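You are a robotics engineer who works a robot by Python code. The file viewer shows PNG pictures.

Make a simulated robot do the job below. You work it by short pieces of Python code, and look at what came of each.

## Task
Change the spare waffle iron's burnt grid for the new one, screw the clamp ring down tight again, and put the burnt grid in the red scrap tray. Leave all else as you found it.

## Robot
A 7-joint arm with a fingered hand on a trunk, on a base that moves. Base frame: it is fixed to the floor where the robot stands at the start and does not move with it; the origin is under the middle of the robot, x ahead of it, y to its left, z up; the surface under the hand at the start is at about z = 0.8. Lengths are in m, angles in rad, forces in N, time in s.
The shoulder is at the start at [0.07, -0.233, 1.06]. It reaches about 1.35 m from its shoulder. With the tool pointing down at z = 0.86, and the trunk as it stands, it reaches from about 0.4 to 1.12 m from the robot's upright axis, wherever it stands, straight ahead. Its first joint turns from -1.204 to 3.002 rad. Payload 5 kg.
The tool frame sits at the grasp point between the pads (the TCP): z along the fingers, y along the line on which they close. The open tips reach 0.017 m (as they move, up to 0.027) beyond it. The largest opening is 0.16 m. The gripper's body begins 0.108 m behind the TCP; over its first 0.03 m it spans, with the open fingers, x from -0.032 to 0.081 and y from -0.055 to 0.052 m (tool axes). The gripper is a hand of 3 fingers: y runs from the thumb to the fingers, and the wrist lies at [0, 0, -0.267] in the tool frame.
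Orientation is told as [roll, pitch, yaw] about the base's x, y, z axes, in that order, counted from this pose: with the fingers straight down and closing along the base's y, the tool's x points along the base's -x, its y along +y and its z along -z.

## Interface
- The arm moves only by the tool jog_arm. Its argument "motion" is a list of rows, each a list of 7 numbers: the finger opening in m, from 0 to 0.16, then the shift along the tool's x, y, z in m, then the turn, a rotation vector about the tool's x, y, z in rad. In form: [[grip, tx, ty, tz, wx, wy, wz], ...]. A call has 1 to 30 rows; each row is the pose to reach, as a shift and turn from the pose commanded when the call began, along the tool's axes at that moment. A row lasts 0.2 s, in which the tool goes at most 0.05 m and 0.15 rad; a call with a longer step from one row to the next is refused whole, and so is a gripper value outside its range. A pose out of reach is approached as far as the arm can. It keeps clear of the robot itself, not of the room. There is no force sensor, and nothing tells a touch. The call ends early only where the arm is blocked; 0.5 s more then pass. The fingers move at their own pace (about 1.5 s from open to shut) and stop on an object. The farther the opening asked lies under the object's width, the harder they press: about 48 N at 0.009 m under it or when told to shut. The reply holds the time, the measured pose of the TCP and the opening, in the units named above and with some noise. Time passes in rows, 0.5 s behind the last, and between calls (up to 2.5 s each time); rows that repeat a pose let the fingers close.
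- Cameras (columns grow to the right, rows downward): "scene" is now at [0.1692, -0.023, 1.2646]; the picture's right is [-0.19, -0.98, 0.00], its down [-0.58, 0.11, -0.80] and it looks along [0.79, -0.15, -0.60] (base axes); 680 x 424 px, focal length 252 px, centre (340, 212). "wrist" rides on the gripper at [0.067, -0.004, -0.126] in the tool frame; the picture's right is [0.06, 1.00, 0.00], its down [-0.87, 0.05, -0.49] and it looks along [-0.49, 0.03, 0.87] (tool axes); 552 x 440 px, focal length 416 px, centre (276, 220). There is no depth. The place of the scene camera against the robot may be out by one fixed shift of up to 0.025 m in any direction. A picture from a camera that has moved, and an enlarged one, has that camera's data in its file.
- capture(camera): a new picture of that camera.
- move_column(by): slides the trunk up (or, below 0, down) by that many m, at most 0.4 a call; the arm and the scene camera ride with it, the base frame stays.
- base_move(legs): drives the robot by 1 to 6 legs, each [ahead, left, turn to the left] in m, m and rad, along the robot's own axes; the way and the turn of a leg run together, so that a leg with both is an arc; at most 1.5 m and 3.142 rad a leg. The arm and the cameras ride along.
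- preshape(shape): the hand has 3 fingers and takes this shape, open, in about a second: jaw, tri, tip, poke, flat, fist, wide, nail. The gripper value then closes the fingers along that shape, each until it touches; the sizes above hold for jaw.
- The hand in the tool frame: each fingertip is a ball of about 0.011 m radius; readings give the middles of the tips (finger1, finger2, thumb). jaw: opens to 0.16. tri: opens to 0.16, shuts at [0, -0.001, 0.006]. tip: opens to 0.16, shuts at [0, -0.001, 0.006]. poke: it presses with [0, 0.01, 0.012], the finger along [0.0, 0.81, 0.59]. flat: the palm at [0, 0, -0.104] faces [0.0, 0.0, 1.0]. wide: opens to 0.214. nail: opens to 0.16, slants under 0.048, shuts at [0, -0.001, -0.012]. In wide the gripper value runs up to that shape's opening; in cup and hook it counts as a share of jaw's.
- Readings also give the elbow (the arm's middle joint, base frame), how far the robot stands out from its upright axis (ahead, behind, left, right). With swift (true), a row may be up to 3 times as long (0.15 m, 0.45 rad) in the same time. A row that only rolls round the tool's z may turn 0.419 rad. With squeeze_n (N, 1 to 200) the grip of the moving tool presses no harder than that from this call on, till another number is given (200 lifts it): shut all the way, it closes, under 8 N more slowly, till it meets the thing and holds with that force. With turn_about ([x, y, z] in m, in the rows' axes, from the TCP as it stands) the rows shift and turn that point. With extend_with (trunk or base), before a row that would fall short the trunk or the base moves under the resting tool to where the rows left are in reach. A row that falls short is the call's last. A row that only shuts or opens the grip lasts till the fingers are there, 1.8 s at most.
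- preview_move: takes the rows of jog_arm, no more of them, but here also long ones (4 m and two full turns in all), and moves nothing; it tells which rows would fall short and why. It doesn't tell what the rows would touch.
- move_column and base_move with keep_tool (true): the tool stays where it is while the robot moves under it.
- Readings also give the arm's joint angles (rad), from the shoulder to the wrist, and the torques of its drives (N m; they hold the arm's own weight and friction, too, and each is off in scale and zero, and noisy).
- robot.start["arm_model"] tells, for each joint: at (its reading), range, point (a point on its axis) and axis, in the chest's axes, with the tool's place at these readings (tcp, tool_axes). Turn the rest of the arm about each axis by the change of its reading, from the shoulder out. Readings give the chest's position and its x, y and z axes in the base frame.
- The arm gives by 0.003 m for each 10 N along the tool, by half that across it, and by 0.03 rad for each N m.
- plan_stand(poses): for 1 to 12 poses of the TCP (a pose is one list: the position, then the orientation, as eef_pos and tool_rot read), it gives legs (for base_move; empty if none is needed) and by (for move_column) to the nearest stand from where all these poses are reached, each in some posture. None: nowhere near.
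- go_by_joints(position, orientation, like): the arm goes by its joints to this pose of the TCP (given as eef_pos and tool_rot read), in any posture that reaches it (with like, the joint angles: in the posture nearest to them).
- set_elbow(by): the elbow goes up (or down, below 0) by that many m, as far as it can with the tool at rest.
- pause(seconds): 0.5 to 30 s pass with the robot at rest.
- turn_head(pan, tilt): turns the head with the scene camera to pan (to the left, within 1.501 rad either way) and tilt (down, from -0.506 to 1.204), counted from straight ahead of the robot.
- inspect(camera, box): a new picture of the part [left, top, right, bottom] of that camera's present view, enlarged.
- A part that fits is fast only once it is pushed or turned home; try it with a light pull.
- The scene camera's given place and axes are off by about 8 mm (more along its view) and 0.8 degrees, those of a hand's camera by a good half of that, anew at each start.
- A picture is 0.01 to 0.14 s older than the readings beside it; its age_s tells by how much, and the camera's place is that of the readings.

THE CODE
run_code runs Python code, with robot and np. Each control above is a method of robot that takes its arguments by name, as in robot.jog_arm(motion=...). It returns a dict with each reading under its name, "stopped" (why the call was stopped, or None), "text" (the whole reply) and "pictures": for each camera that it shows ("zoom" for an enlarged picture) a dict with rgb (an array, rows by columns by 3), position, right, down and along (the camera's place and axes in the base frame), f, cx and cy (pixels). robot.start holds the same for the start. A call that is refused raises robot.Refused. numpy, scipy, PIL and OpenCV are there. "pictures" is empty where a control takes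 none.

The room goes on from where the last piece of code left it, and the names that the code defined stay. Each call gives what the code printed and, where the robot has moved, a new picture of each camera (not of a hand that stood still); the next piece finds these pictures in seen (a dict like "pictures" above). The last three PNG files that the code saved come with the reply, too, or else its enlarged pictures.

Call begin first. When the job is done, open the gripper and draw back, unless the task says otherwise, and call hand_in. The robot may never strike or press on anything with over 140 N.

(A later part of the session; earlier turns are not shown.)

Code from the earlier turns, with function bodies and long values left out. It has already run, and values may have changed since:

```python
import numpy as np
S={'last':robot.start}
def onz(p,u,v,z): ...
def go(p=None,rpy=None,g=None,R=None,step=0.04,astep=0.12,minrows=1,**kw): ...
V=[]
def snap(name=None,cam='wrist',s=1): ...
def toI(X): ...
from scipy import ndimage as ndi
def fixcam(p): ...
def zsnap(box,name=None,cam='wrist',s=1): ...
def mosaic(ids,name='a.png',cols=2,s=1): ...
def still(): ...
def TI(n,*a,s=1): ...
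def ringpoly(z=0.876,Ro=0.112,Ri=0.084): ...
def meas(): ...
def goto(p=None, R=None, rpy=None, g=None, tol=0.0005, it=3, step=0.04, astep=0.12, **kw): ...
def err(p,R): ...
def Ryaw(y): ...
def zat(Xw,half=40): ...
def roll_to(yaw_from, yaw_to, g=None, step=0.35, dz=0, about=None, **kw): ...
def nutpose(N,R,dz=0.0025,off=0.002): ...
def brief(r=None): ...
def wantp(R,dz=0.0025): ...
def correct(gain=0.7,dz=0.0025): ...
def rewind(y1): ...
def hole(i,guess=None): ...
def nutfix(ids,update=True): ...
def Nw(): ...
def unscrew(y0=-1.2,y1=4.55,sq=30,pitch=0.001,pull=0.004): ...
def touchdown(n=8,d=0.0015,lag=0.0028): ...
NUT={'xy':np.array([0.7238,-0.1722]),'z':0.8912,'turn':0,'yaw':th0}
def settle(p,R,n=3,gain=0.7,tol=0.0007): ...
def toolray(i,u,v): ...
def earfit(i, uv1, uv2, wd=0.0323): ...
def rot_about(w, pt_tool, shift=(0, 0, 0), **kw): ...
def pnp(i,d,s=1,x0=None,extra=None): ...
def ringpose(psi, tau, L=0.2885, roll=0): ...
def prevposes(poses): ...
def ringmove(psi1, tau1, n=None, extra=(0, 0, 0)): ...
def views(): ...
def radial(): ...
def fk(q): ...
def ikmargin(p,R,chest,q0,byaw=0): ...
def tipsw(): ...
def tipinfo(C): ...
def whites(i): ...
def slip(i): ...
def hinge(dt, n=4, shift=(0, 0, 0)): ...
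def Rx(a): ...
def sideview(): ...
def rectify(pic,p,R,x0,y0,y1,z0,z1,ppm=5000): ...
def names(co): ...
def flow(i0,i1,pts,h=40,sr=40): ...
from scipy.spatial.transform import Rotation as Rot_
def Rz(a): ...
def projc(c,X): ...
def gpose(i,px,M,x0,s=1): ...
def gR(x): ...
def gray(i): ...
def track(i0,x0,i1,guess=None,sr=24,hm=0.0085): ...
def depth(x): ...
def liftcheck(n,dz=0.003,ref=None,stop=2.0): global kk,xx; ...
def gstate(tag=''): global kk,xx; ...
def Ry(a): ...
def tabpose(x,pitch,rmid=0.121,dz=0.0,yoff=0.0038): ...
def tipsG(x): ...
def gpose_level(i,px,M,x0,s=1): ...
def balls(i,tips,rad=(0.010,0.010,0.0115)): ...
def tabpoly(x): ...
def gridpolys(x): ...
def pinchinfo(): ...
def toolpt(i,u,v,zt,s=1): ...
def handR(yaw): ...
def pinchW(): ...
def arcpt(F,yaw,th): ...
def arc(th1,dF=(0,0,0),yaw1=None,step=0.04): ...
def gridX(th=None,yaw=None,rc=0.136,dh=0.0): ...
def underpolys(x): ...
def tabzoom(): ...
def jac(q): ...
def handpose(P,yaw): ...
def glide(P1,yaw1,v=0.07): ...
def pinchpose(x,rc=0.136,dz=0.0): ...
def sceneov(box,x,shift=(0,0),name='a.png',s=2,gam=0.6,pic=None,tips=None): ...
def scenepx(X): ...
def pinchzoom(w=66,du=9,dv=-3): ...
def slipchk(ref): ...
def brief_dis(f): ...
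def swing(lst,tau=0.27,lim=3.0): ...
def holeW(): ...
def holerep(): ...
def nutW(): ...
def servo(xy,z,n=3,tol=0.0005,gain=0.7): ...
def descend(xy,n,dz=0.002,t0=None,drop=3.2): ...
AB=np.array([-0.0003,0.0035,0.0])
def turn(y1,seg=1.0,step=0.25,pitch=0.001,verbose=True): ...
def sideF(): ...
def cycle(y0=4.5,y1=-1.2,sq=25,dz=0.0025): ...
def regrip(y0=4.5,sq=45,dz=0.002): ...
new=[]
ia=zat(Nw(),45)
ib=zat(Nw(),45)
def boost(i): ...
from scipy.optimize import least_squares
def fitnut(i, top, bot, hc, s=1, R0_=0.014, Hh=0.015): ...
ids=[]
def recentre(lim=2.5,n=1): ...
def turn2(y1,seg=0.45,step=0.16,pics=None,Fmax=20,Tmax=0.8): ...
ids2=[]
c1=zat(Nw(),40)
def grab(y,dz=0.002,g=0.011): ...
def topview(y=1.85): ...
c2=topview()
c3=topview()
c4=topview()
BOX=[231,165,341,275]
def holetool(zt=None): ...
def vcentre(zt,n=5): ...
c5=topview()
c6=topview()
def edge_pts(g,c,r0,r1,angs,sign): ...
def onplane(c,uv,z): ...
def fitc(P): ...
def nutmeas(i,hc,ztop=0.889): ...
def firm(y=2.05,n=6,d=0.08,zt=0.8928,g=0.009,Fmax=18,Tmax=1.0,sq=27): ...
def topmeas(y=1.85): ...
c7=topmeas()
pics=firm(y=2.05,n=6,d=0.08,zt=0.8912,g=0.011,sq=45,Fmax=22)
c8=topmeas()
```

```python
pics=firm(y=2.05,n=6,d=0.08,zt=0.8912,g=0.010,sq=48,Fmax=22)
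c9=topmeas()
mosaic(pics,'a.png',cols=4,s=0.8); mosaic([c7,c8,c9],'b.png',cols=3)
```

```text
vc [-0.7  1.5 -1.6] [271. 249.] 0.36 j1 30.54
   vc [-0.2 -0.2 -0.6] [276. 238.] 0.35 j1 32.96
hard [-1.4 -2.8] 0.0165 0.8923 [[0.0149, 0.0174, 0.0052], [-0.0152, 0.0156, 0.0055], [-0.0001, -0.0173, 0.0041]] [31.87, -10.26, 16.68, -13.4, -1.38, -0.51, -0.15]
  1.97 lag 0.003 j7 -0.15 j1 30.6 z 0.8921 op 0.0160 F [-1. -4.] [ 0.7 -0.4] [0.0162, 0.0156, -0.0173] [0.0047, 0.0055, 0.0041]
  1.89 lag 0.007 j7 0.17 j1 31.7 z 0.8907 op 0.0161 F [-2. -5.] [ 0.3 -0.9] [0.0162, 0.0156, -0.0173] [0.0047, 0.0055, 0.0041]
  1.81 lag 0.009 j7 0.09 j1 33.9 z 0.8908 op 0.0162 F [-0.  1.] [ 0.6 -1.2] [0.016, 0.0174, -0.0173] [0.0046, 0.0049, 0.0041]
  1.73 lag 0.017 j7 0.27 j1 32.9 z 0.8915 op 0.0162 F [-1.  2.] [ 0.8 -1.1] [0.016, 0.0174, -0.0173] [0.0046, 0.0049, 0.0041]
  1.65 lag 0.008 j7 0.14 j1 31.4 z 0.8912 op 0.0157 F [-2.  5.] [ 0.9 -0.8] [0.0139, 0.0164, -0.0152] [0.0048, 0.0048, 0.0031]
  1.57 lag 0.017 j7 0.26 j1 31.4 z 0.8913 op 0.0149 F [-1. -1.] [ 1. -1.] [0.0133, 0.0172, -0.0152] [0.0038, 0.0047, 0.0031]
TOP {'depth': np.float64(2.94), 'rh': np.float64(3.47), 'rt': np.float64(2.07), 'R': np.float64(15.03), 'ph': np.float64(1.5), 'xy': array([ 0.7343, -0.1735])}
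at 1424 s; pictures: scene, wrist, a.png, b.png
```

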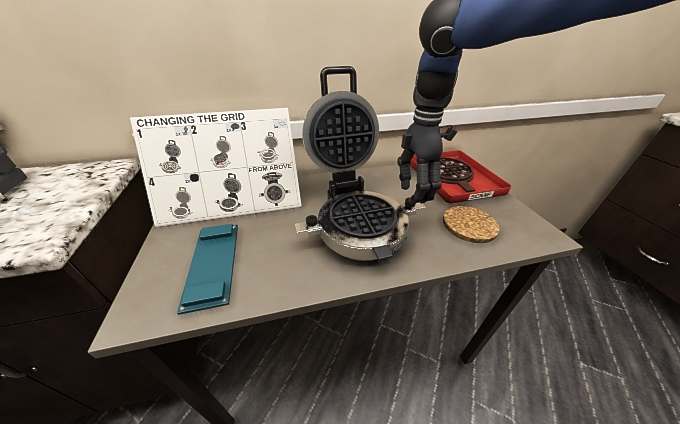

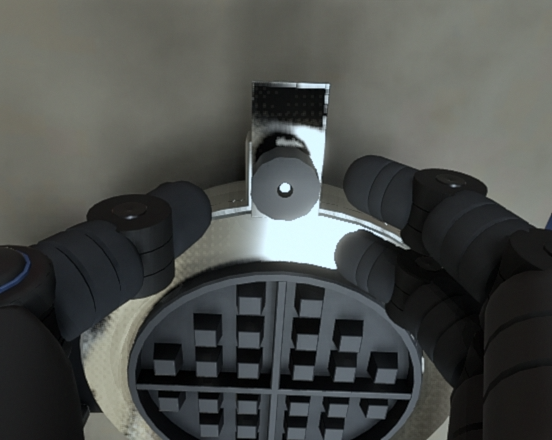

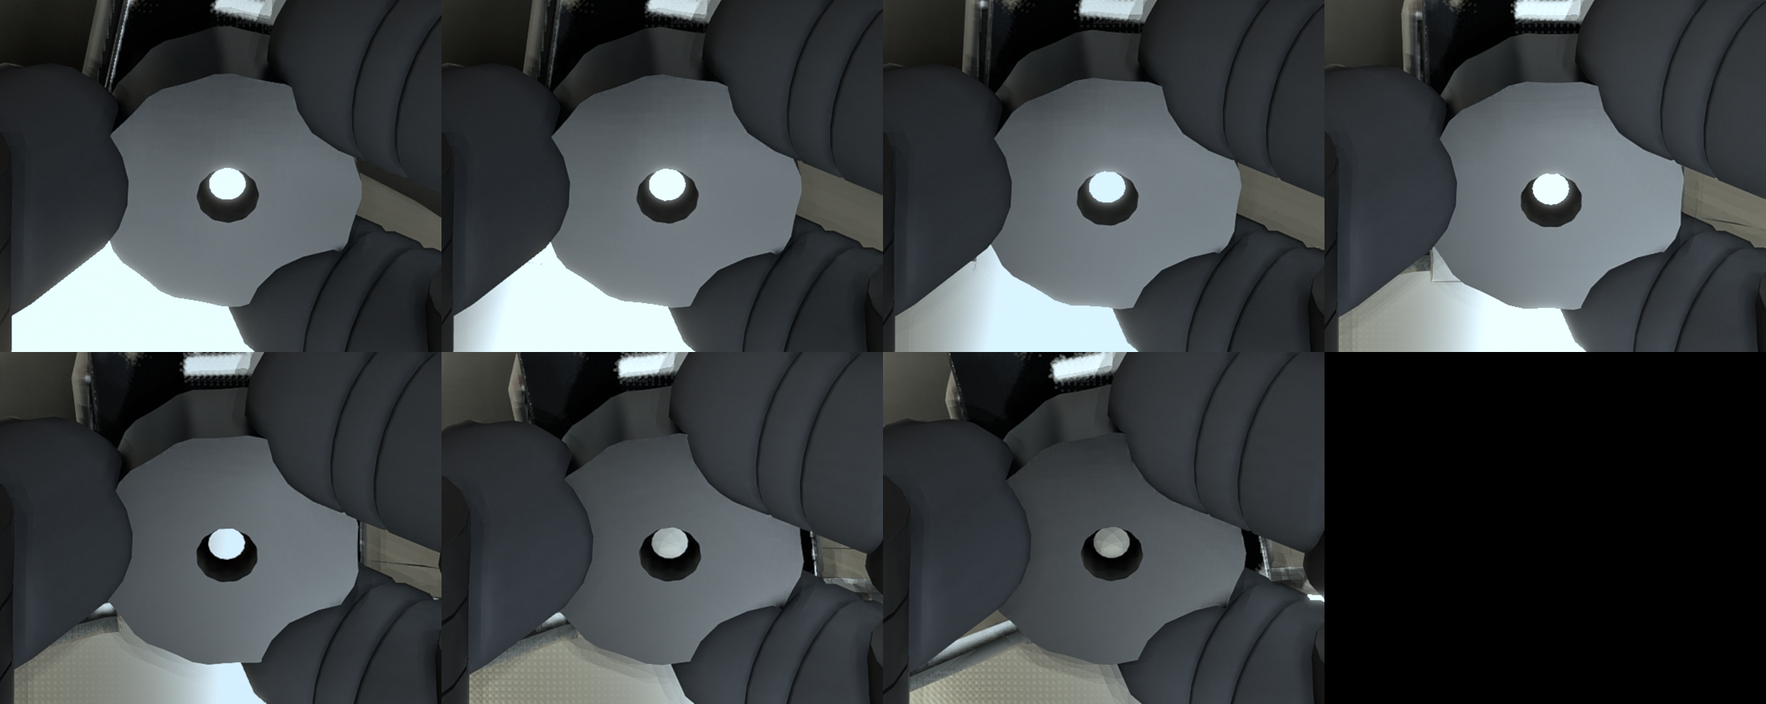

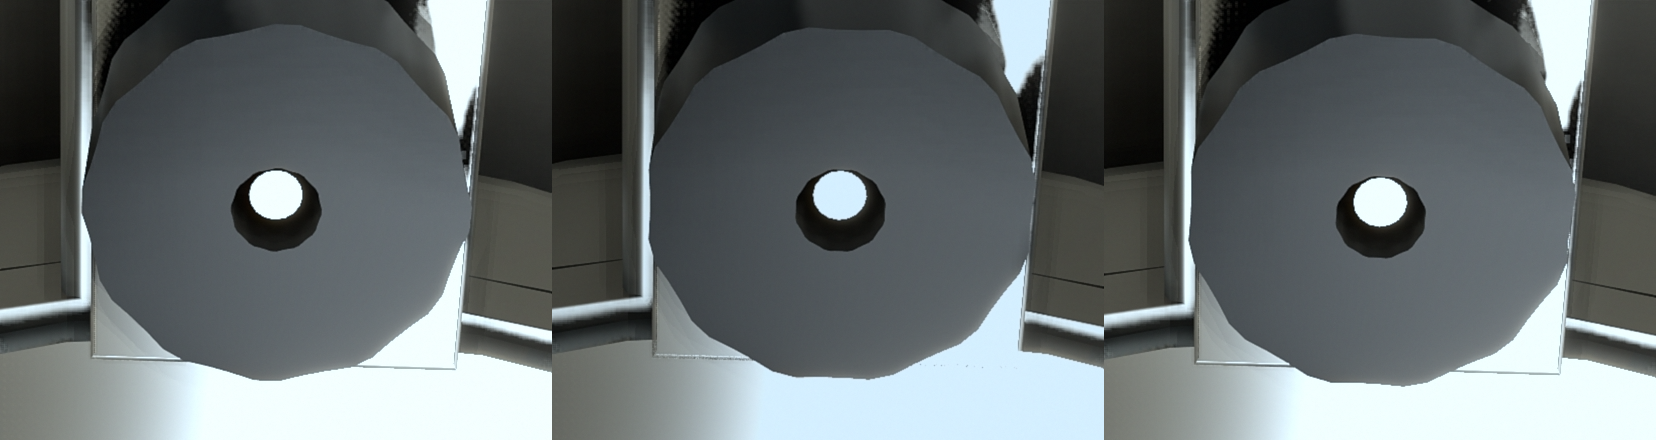

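```python
RIGHT=dict(NUT)
go([0.72,-0.16,0.97],step=0.025); go([0.65,-0.04,0.97],step=0.03); go([0.654,0.086,0.96],step=0.03)
NUT.update(xy=np.array([0.650,0.086]),z=0.889,yaw=1.85)
d0=topmeas()
pics=firm(y=2.05,n=6,d=0.08,zt=0.8915,g=0.011,sq=45,Fmax=22)
d1=topmeas()
mosaic(pics,'a.png',cols=4,s=0.8); mosaic([d0,d1],'b.png',cols=2)
```

```text
TOP {'depth': np.float64(2.9), 'rh': np.float64(3.48), 'rt': np.float64(2.06), 'R': np.float64(15.01), 'ph': np.float64(-13.8), 'xy': array([0.6506, 0.0852])}
   vc [-0.3 -0.4 -1.3] [279. 231.] 0.35 j1 31.0
   vc [-0.  -0.3 -1.1] [275. 232.] 0.35 j1 30.73
   vc [-0.4  0.7 -0.8] [273. 243.] 0.35 j1 31.44
   vc [0.5 0.7 0.4] [265. 245.] 0.35 j1 29.07
hard [ -0.6 -10.8] 0.0122 0.8922 [[0.0152, 0.0182, 0.0062], [-0.0151, 0.0092, 0.0044], [-0.0001, -0.0161, 0.0031]] [28.37, -0.19, 9.03, -9.17, -3.88, -0.08, 0.15]
TOP {'depth': np.float64(2.93), 'rh': np.float64(3.48), 'rt': np.float64(2.07), 'R': np.float64(15.06), 'ph': np.float64(6.1), 'xy': array([0.6499, 0.0855])}
at 1441 s; pictures: scene, wrist, a.png, b.png
```

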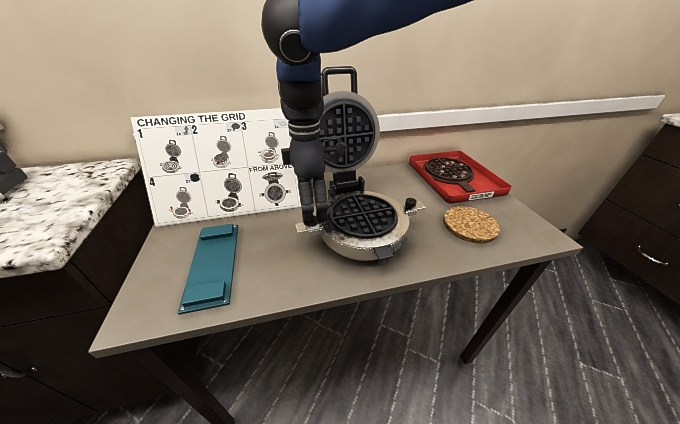

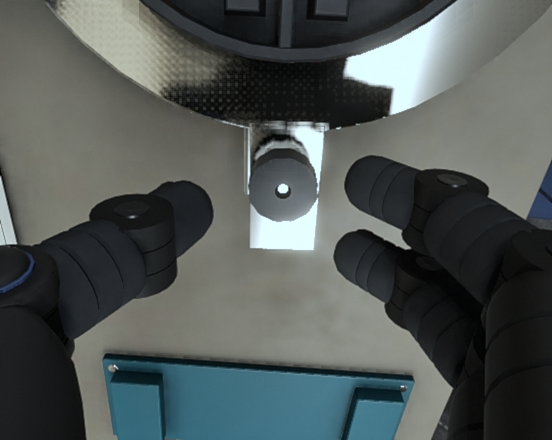

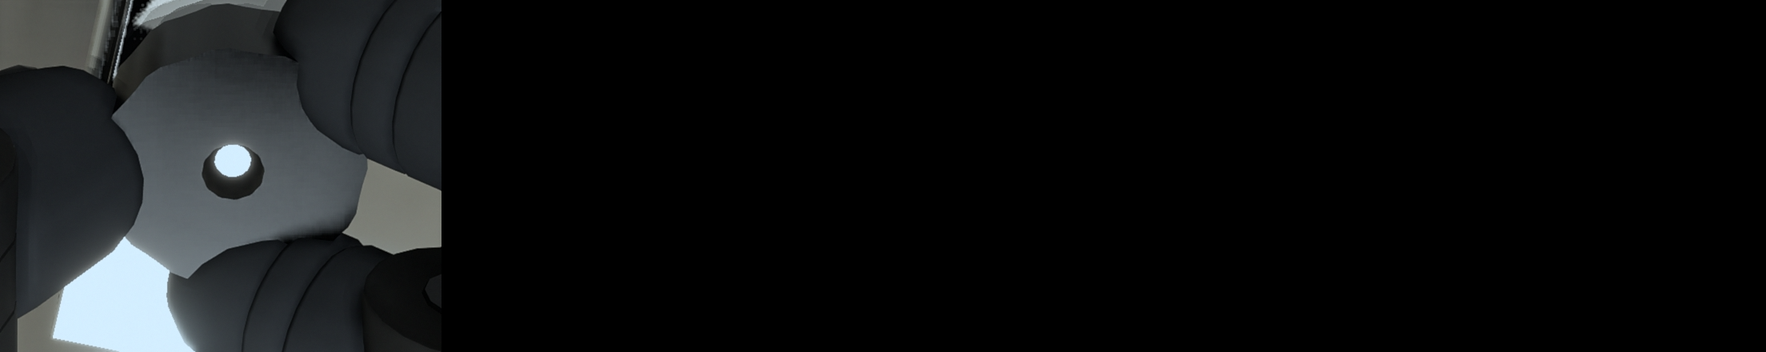

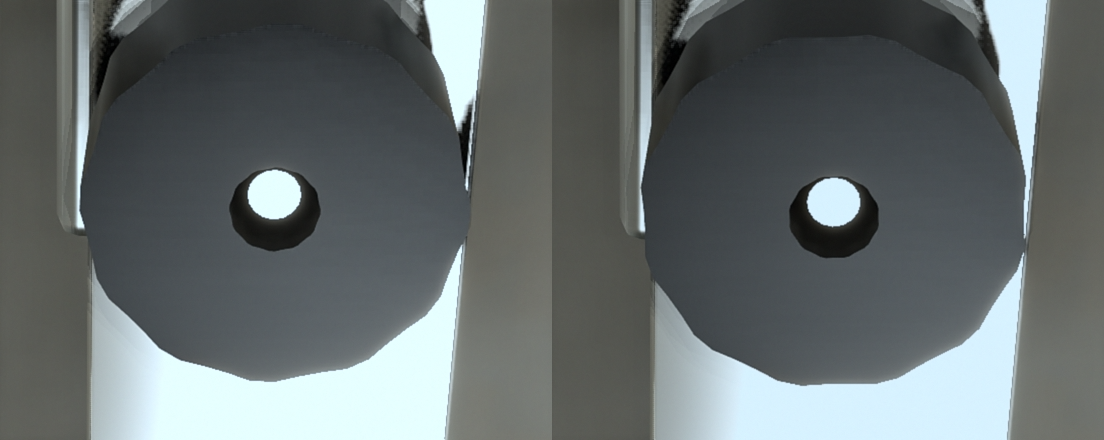

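```python
pics=firm(y=2.05,n=7,d=0.08,zt=0.8926,g=0.011,sq=42,Fmax=22)
d2=topmeas()
mosaic(pics,'a.png',cols=4,s=0.8); mosaic([d0,d1,d2],'b.png',cols=3)
```

```text
vc [0.  0.9 0. ] [268. 241.] 0.35 j1 32.12
   vc [-0.  -0.2  0. ] [274. 232.] 0.35 j1 32.7
hard [-1.8 -1.3] 0.0135 0.8931 [[0.0151, 0.015, 0.0057], [-0.0147, 0.0167, 0.0063], [0.0002, -0.0166, 0.0043]] [32.77, -0.27, 16.41, -13.3, -0.67, -0.12, -0.11]
  1.97 lag 0.009 j7 0.06 j1 32.8 z 0.8935 op 0.0128 F [-1. -4.] [ 0.3 -0. ] [0.0152, 0.018, -0.0178] [0.0059, 0.0066, 0.005]
  1.89 lag 0.017 j7 0.21 j1 32.1 z 0.8928 op 0.0136 F [ 0. -4.] [ 0.4 -0.5] [0.0166, 0.018, -0.0178] [0.0054, 0.0066, 0.005]
  1.81 lag 0.013 j7 0.18 j1 32.3 z 0.8920 op 0.0138 F [-2. -2.] [ 1.  -1.3] [0.0142, 0.0197, -0.0178] [0.0059, 0.0064, 0.005]
  1.73 lag 0.017 j7 0.01 j1 32.1 z 0.8932 op 0.0136 F [-2.  0.] [ 1.4 -2.9] [0.0142, 0.0212, -0.0178] [0.0055, 0.0065, 0.005]
  1.65 lag 0.008 j7 0.02 j1 32.3 z 0.8930 op 0.0138 F [-2.  5.] [ 1.3 -3.8] [0.013, 0.0212, -0.0178] [0.0053, 0.0065, 0.005]
  1.57 lag 0.012 j7 0.13 j1 32.5 z 0.8923 op 0.0138 F [-1.  5.] [ 2.  -2.6] [0.013, 0.0215, -0.0174] [0.0053, 0.0063, 0.0051]
  1.49 lag 0.008 j7 -0.05 j1 33.9 z 0.8925 op 0.0127 F [-2.  2.] [ 2.  -2.5] [0.0128, 0.0185, -0.0153] [0.0036, 0.0061, 0.0035]
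TOP {'depth': np.float64(2.91), 'rh': np.float64(3.47), 'rt': np.float64(2.06), 'R': np.float64(15.01), 'ph': np.float64(6.0), 'xy': array([0.6496, 0.0861])}
at 1457 s; pictures: scene, wrist, a.png, b.png
```

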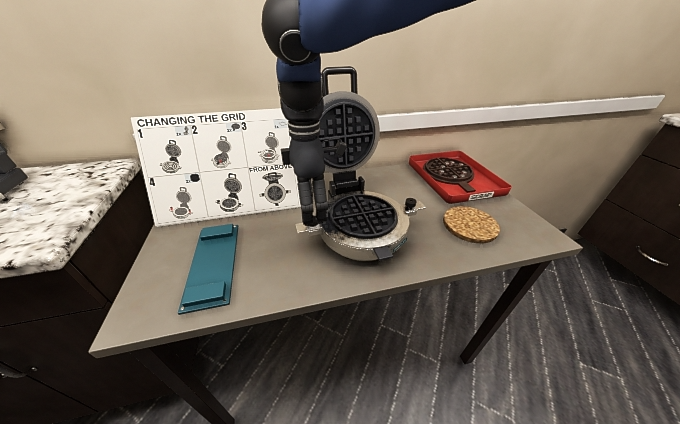

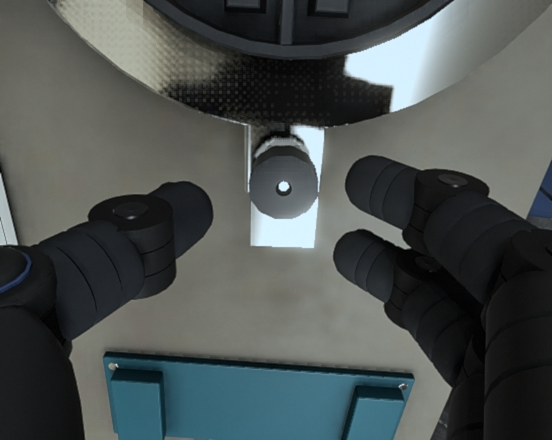

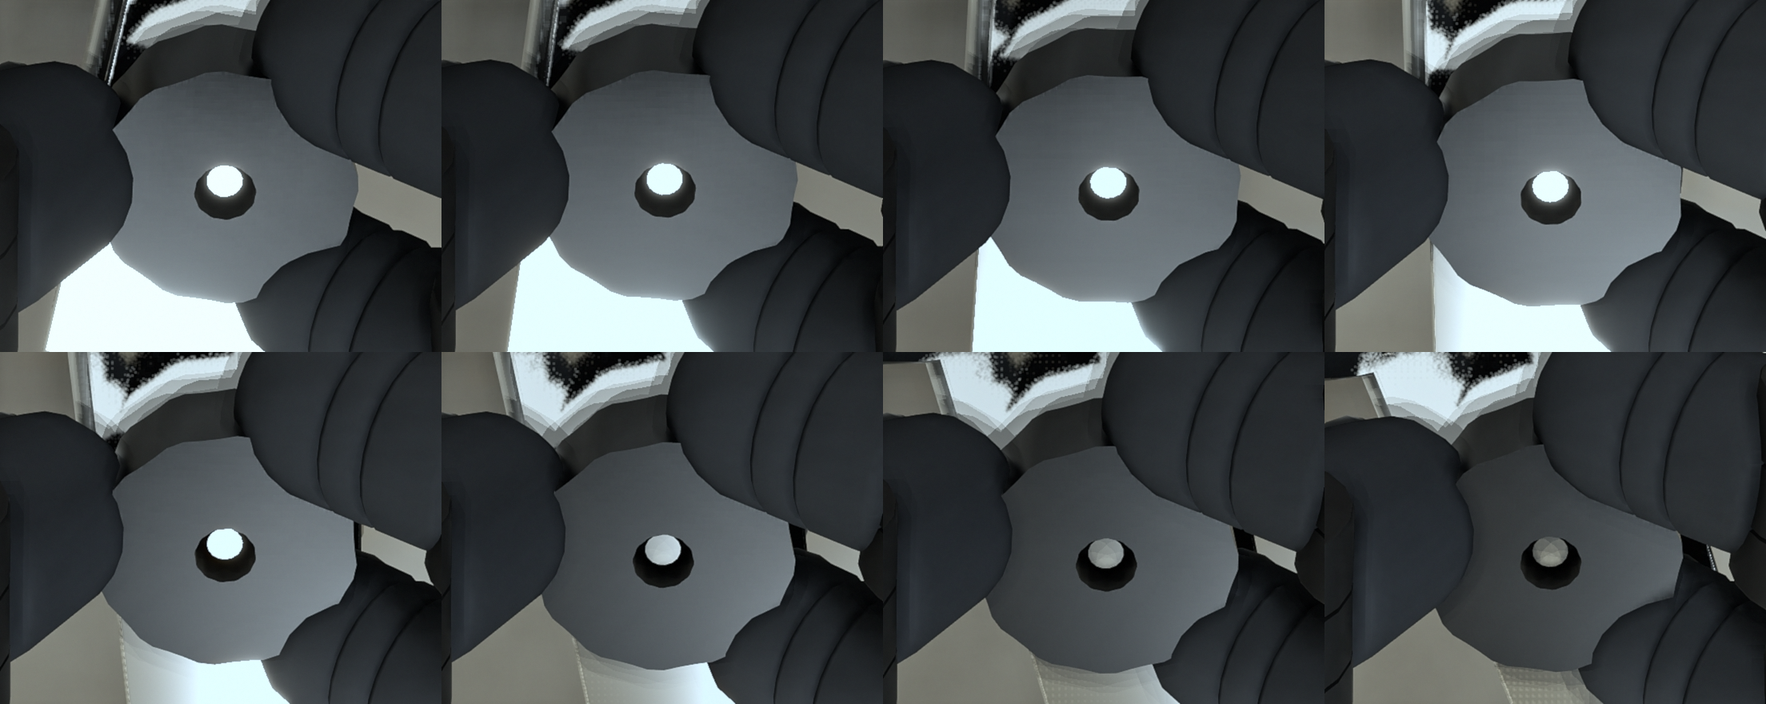

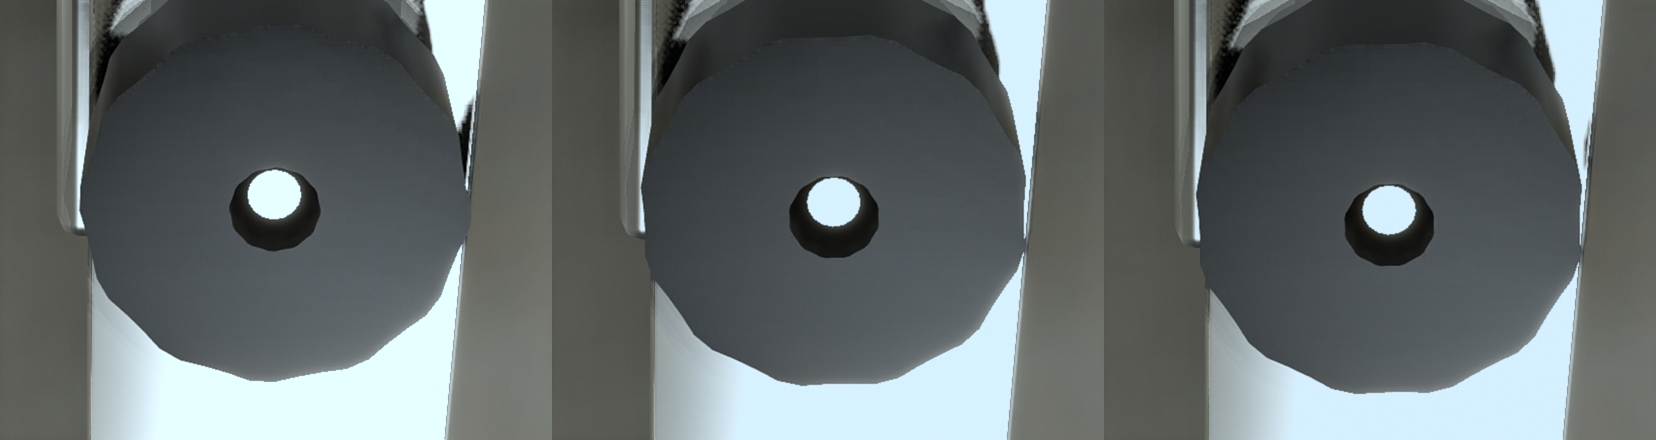

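```python
NUT['xy']=np.array([0.6498,0.0858])
def vcentre(zt,n=4):
    for _ in range(n):
        ht,h,i=holetool(); pm,Rm=meas()
        e=Rm@np.array([ht[0]-AB[0],ht[1]-AB[1],0]); e[2]=zt-pm[2]
        print('   vc',np.round(e*1000,1),np.round(h[0]),round(float(h[1]),2),'j1',S['last']['joint torques'][0])
        if (abs(h[0][0]-274)<6 and 234<h[0][1]<244 and abs(e[2])<0.0012) or h[1]<0.15: break
        if S['last']['joint torques'][0]<30: e[2]=max(e[2],0.0005)
        go(S['p']+0.6*np.clip(e,-0.003,0.003))
    return i
pics=firm(y=2.05,n=7,d=0.08,zt=0.8916,g=0.008,sq=42,Fmax=22)
d3=topmeas()
mosaic(pics,'a.png',cols=4,s=0.8); mosaic([d1,d2,d3],'b.png',cols=3)
```

```text
vc [ 0.6 -1.5 -1.4] [276. 217.] 0.35 j1 30.74
   vc [ 0.3 -1.  -0.5] [276. 227.] 0.35 j1 30.45
   vc [-0.4  0.2 -1. ] [275. 238.] 0.35 j1 31.05
hard [ 0.6 -2.3] 0.0126 0.8917 [[0.0153, 0.0148, 0.0048], [-0.0143, 0.0146, 0.0053], [-0.0004, -0.0155, 0.003]] [31.03, 0.76, 14.2, -14.42, -1.11, -0.72, -0.11]
  1.97 lag 0.002 j7 0.07 j1 29.9 z 0.8905 op 0.0123 F [-1.  0.] [ 0.3 -0.9] [0.0122, 0.0139, -0.0156] [0.0045, 0.0049, 0.0043]
  1.89 lag 0.001 j7 0.17 j1 29.3 z 0.8910 op 0.0115 F [-0. -8.] [ 0.4 -0.7] [0.0122, 0.0148, -0.0156] [0.0045, 0.0055, 0.0043]
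  1.81 lag 0.005 j7 0.07 j1 30.7 z 0.8920 op 0.0110 F [-3. -1.] [ 2.7 -0.2] [0.0137, 0.0148, -0.0163] [0.0055, 0.0055, 0.0046]
  1.73 lag 0.005 j7 0.24 j1 27.5 z 0.8920 op 0.0091 F [ -4. -10.] [3.4 3. ] [0.018, 0.0057, -0.0147] [0.007, 0.0048, 0.0041]
TOP {'depth': np.float64(2.91), 'rh': np.float64(3.5), 'rt': np.float64(2.08), 'R': np.float64(15.15), 'ph': np.float64(-12.8), 'xy': array([0.6497, 0.0859])}
at 1471 s; pictures: scene, wrist, a.png, b.png
```

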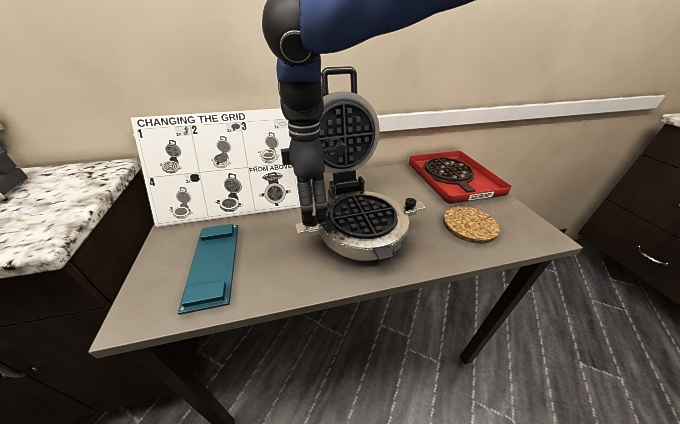

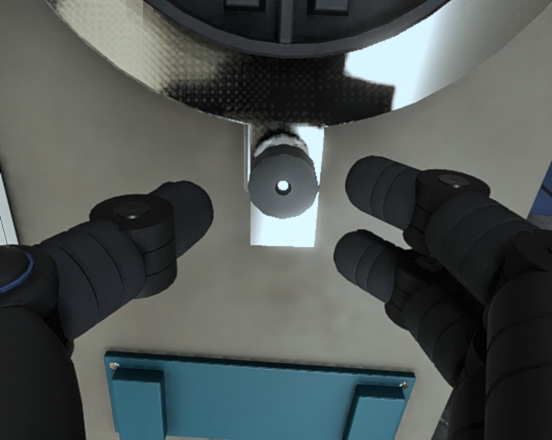

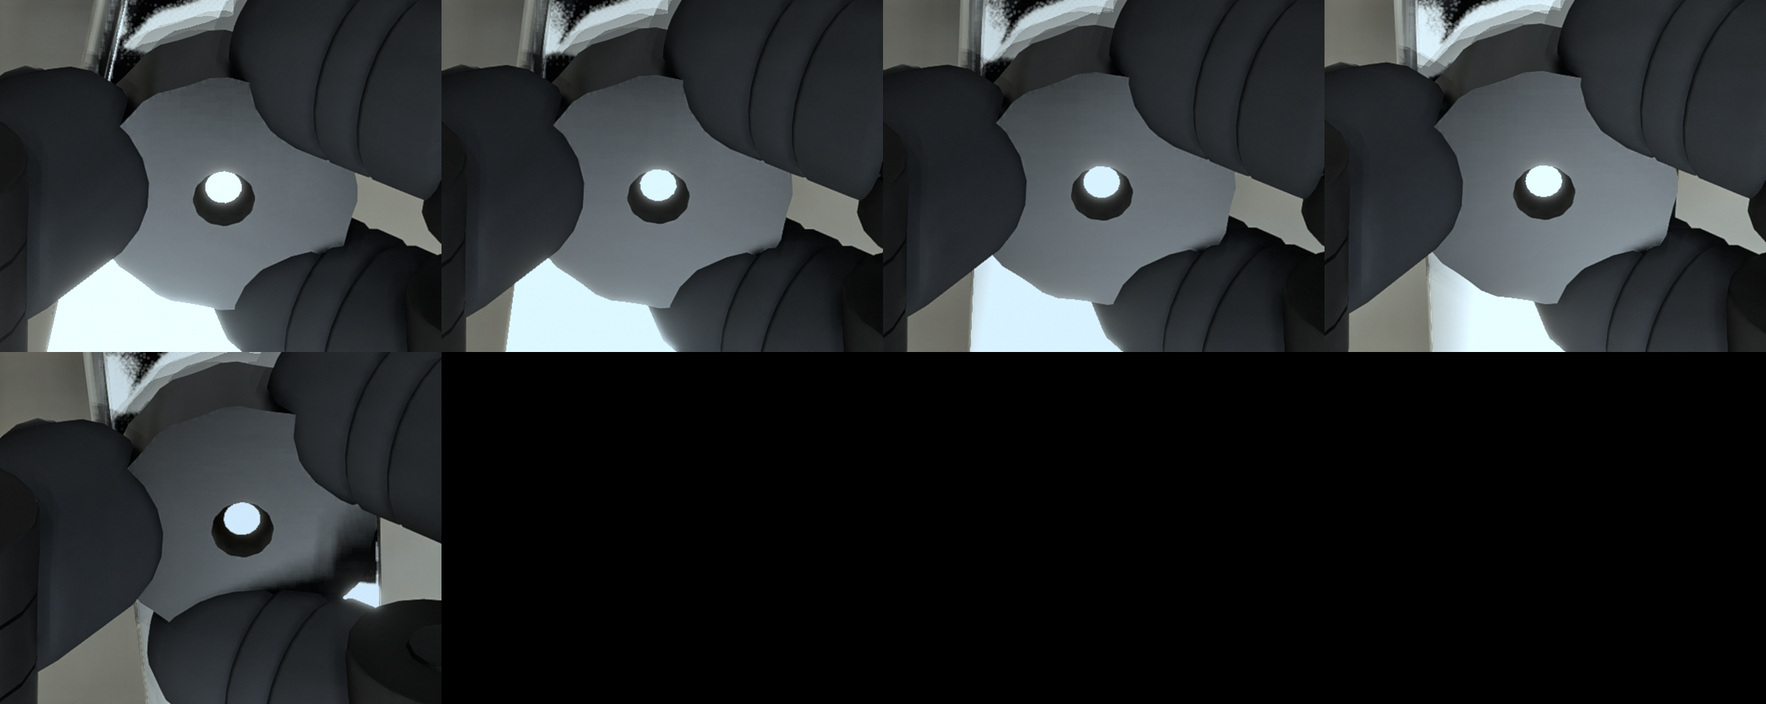

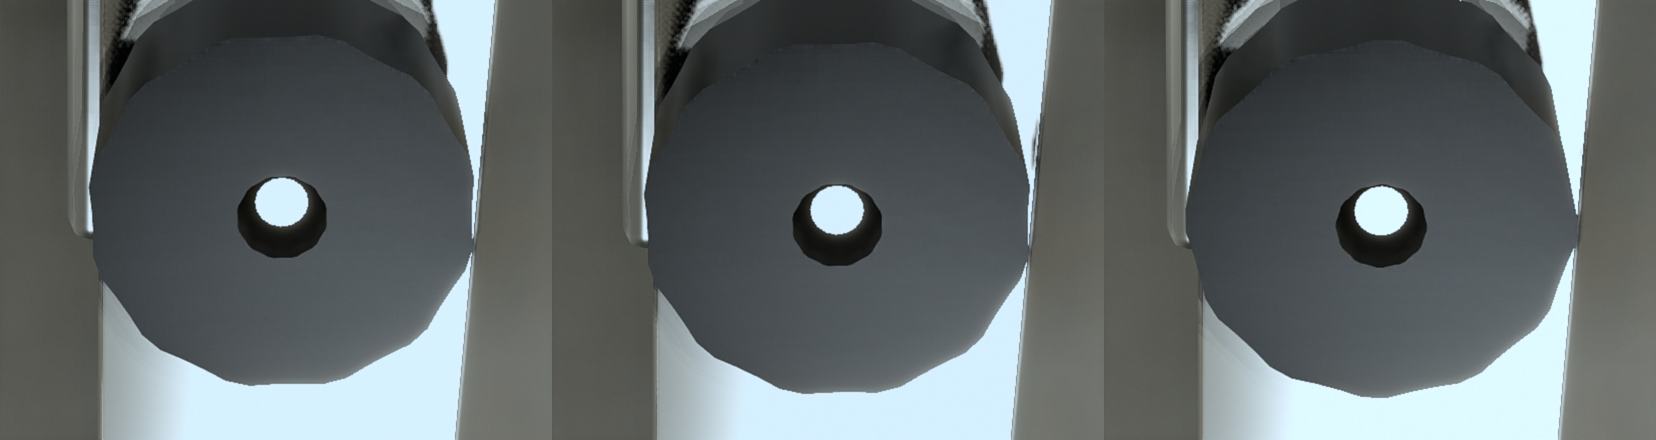

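```python
for i in [33,35,37,38,39,40,63,64,65,66]:
    p=V[i]; lag=Rot_.from_matrix(p['Rt']@p['cmd'][1].T).as_rotvec()
    print(i,np.round(p['eef'],4),'yaw',round(Rot_.from_matrix(p['Rt']@Ryaw(0).T).as_rotvec()[2],3),'lag',np.round(lag,3))
mosaic([35,37,38,39,64,65,66,67],'a.png',cols=4,s=0.8)
```

```text
33 [0.6532 0.0921 0.8934] yaw -1.199 lag [ 0.001 -0.002 -0.   ]
35 [0.6532 0.0921 0.8934] yaw -1.199 lag [ 0.001 -0.002 -0.   ]
37 [0.6539 0.0911 0.8926] yaw -0.694 lag [ 0.006 -0.005  0.005]
38 [0.6546 0.0897 0.8936] yaw -0.438 lag [ 0.004 -0.     0.001]
39 [0.6575 0.0891 0.8932] yaw 0.364 lag [0.003 0.003 0.003]
40 [0.66   0.0921 0.8938] yaw 1.168 lag [0.003 0.001 0.007]
63 [ 0.7177 -0.1724  0.9222] yaw -1.505 lag [-0.005 -0.002 -0.001]
64 [ 0.7217 -0.1697  0.8927] yaw -1.501 lag [-0.009 -0.004  0.003]
65 [ 0.7216 -0.1702  0.8928] yaw -1.309 lag [-0.004 -0.008 -0.005]
66 [ 0.7227 -0.1662  0.894 ] yaw -2.088 lag [-0.011 -0.006 -0.   ]
at 1471 s; pictures: a.png
```

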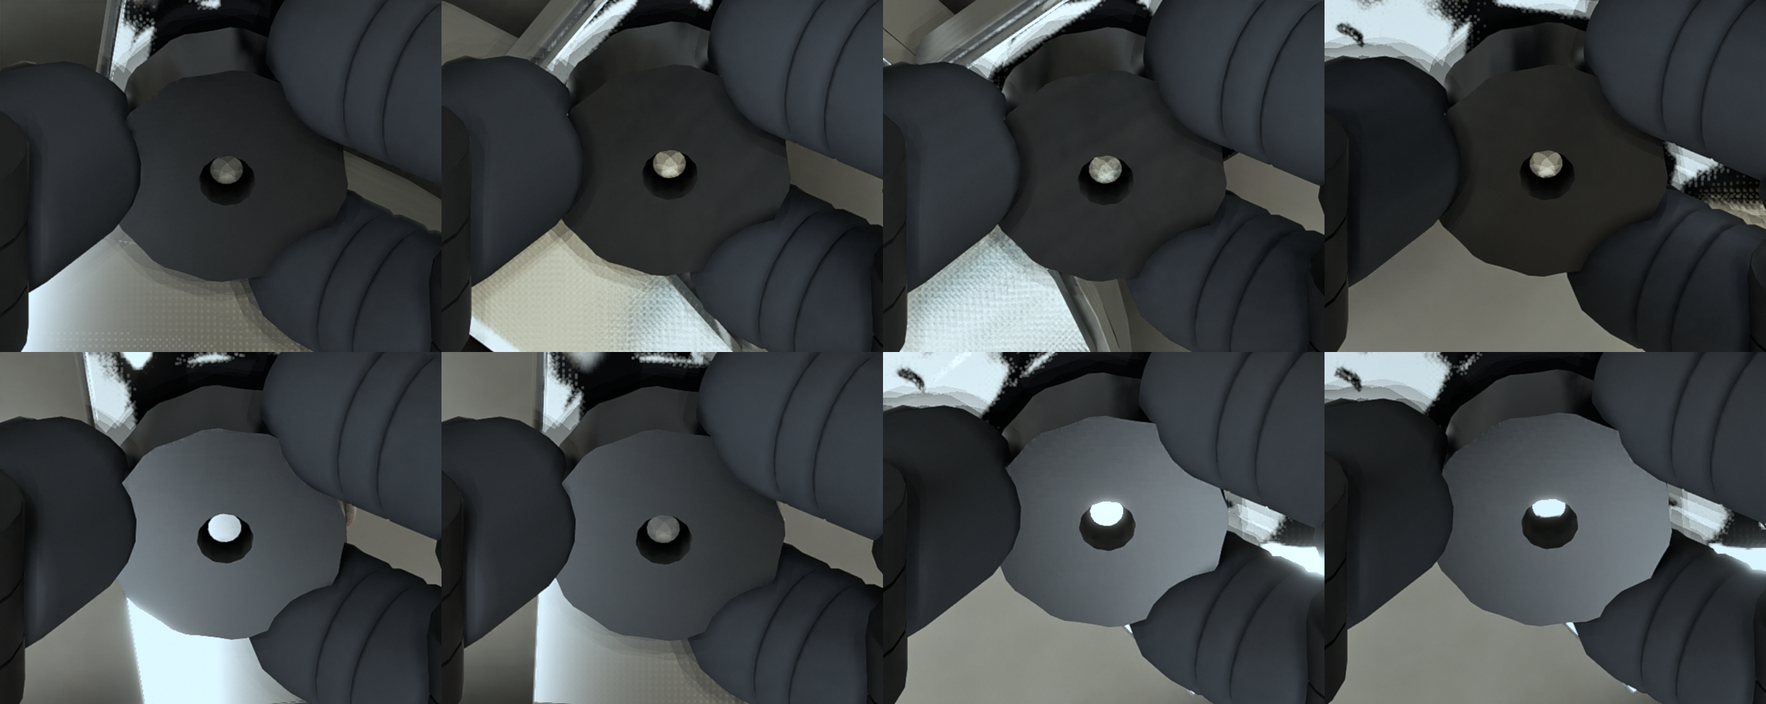

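```python
pics=firm(y=2.0,n=6,d=0.08,zt=0.8918,g=0.0105,sq=45,Fmax=22)
d4=topmeas()
mosaic(pics,'a.png',cols=4,s=0.8); mosaic([d2,d3,d4],'b.png',cols=3)
```

```text
vc [ 0.2 -0.4 -2.7] [272. 220.] 0.35 j1 32.54
   vc [ 0.4  0.5 -1.5] [267. 233.] 0.35 j1 32.25
   vc [ 0.   0.8 -0.8] [269. 240.] 0.35 j1 32.18
hard [-1.2 -1. ] 0.0157 0.892 [[0.0142, 0.0166, 0.0046], [-0.0151, 0.0159, 0.0052], [0.0001, -0.0168, 0.0035]] [32.78, -1.05, 16.59, -14.23, -0.61, -0.31, -0.22]
  1.92 lag -0.005 j7 -0.02 j1 30.8 z 0.8919 op 0.0153 F [ 0. -5.] [ 0.  -0.2] [0.016, 0.0159, -0.0168] [0.0046, 0.0052, 0.0035]
  1.84 lag 0.007 j7 0.09 j1 31.6 z 0.8922 op 0.0149 F [-2. -1.] [ 0.9 -0.2] [0.0151, 0.0159, -0.0168] [0.0048, 0.0058, 0.0035]
  1.76 lag -0.003 j7 -0.09 j1 34.3 z 0.8925 op 0.0134 F [-2. -0.] [1. 0.] [0.0144, 0.016, -0.0169] [0.0046, 0.0064, 0.0039]
  1.68 lag 0.006 j7 -0.10 j1 32.5 z 0.8925 op 0.0134 F [-3. -1.] [ 0.7 -1.2] [0.0121, 0.016, -0.0172] [0.0054, 0.0064, 0.0042]
  1.60 lag 0.012 j7 0.10 j1 31.8 z 0.8921 op 0.0136 F [-4. -1.] [ 0.6 -1.4] [0.0131, 0.0152, -0.0172] [0.0041, 0.005, 0.0042]
  1.52 lag 0.015 j7 0.24 j1 32.1 z 0.8929 op 0.0137 F [-4.  1.] [ 0.6 -1.1] [0.0113, 0.0152, -0.0172] [0.0038, 0.005, 0.0042]
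TOP {'depth': np.float64(2.9), 'rh': np.float64(3.49), 'rt': np.float64(2.07), 'R': np.float64(15.08), 'ph': np.float64(-11.8), 'xy': array([0.6505, 0.0854])}
at 1487 s; pictures: scene, wrist, a.png, b.png
```

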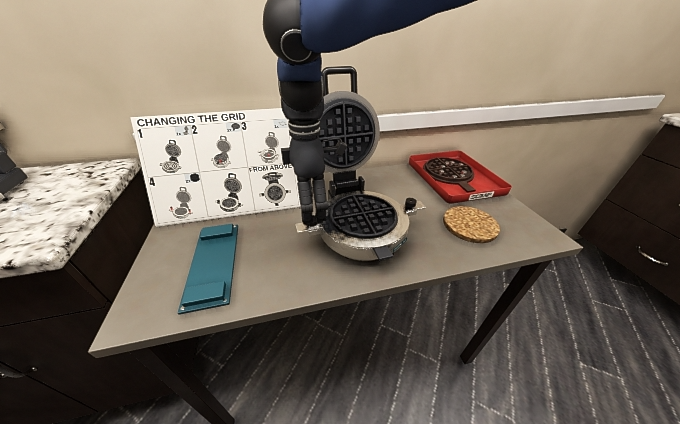

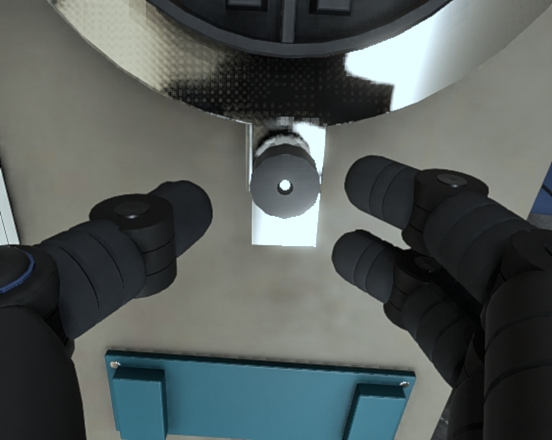

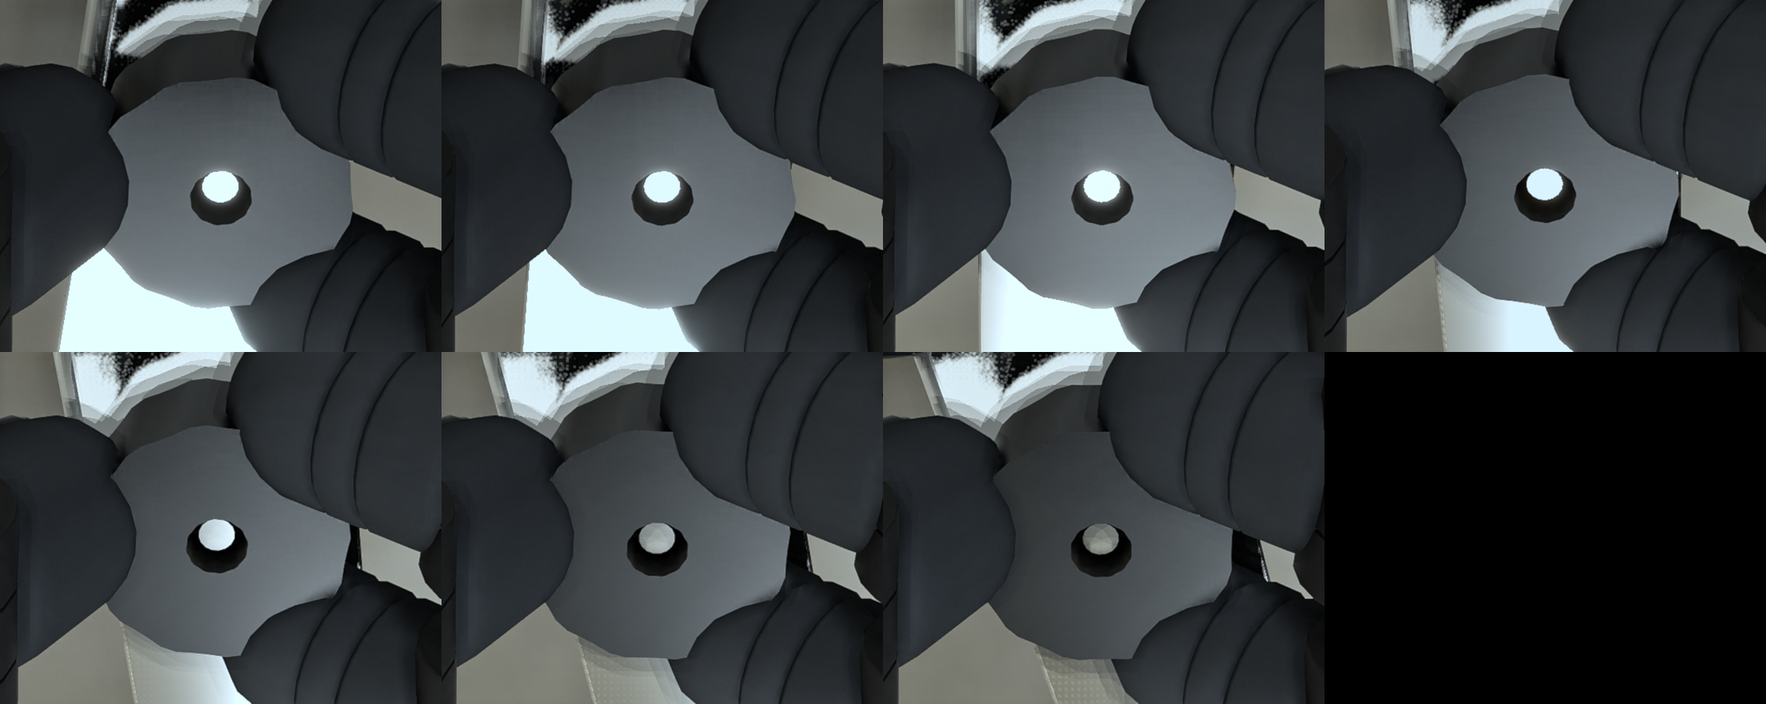

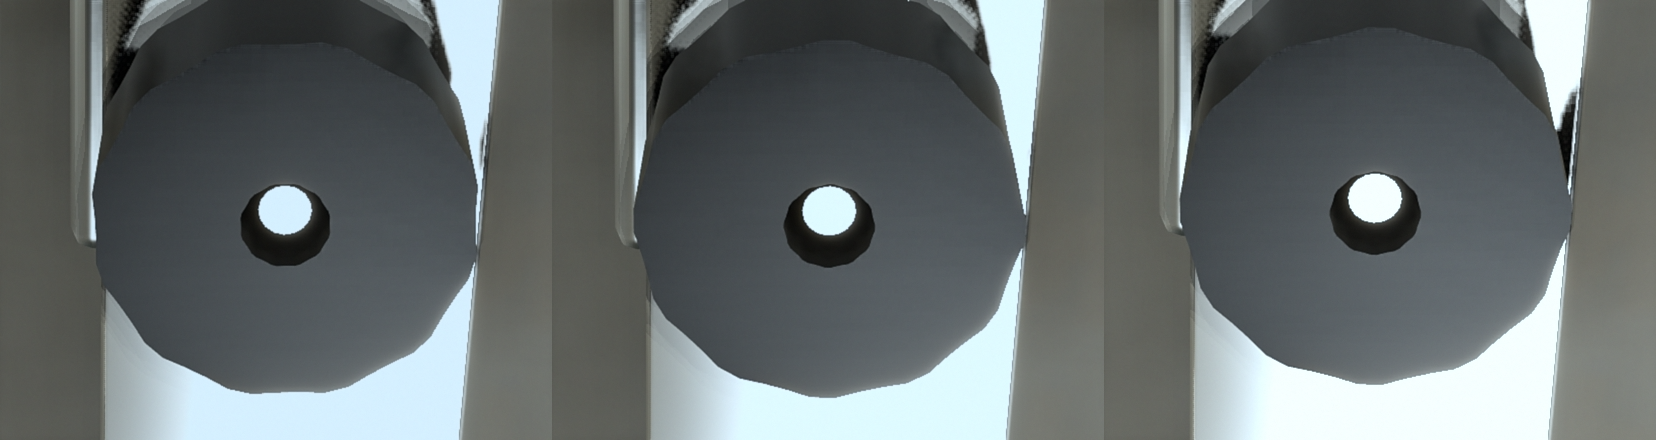

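```python
go([0.64,0.07,1.02],step=0.03)
goto([0.6223,-0.0582,1.012],Ryaw(0.25),g=0.12)
f1=snap('w1.png','wrist',1)
goto([0.5793,-0.0715,0.9741],V[15]['Rt'])
f2=snap('w2.png','wrist',1)
mosaic([9,len(V)-2,15,len(V)-1],'a.png',cols=2,s=1.4)
zsnap([285,175,435,275],'c.png','scene',2)
```

```text
at 1495 s; pictures: scene, wrist, w2.png, a.png, c.png
```

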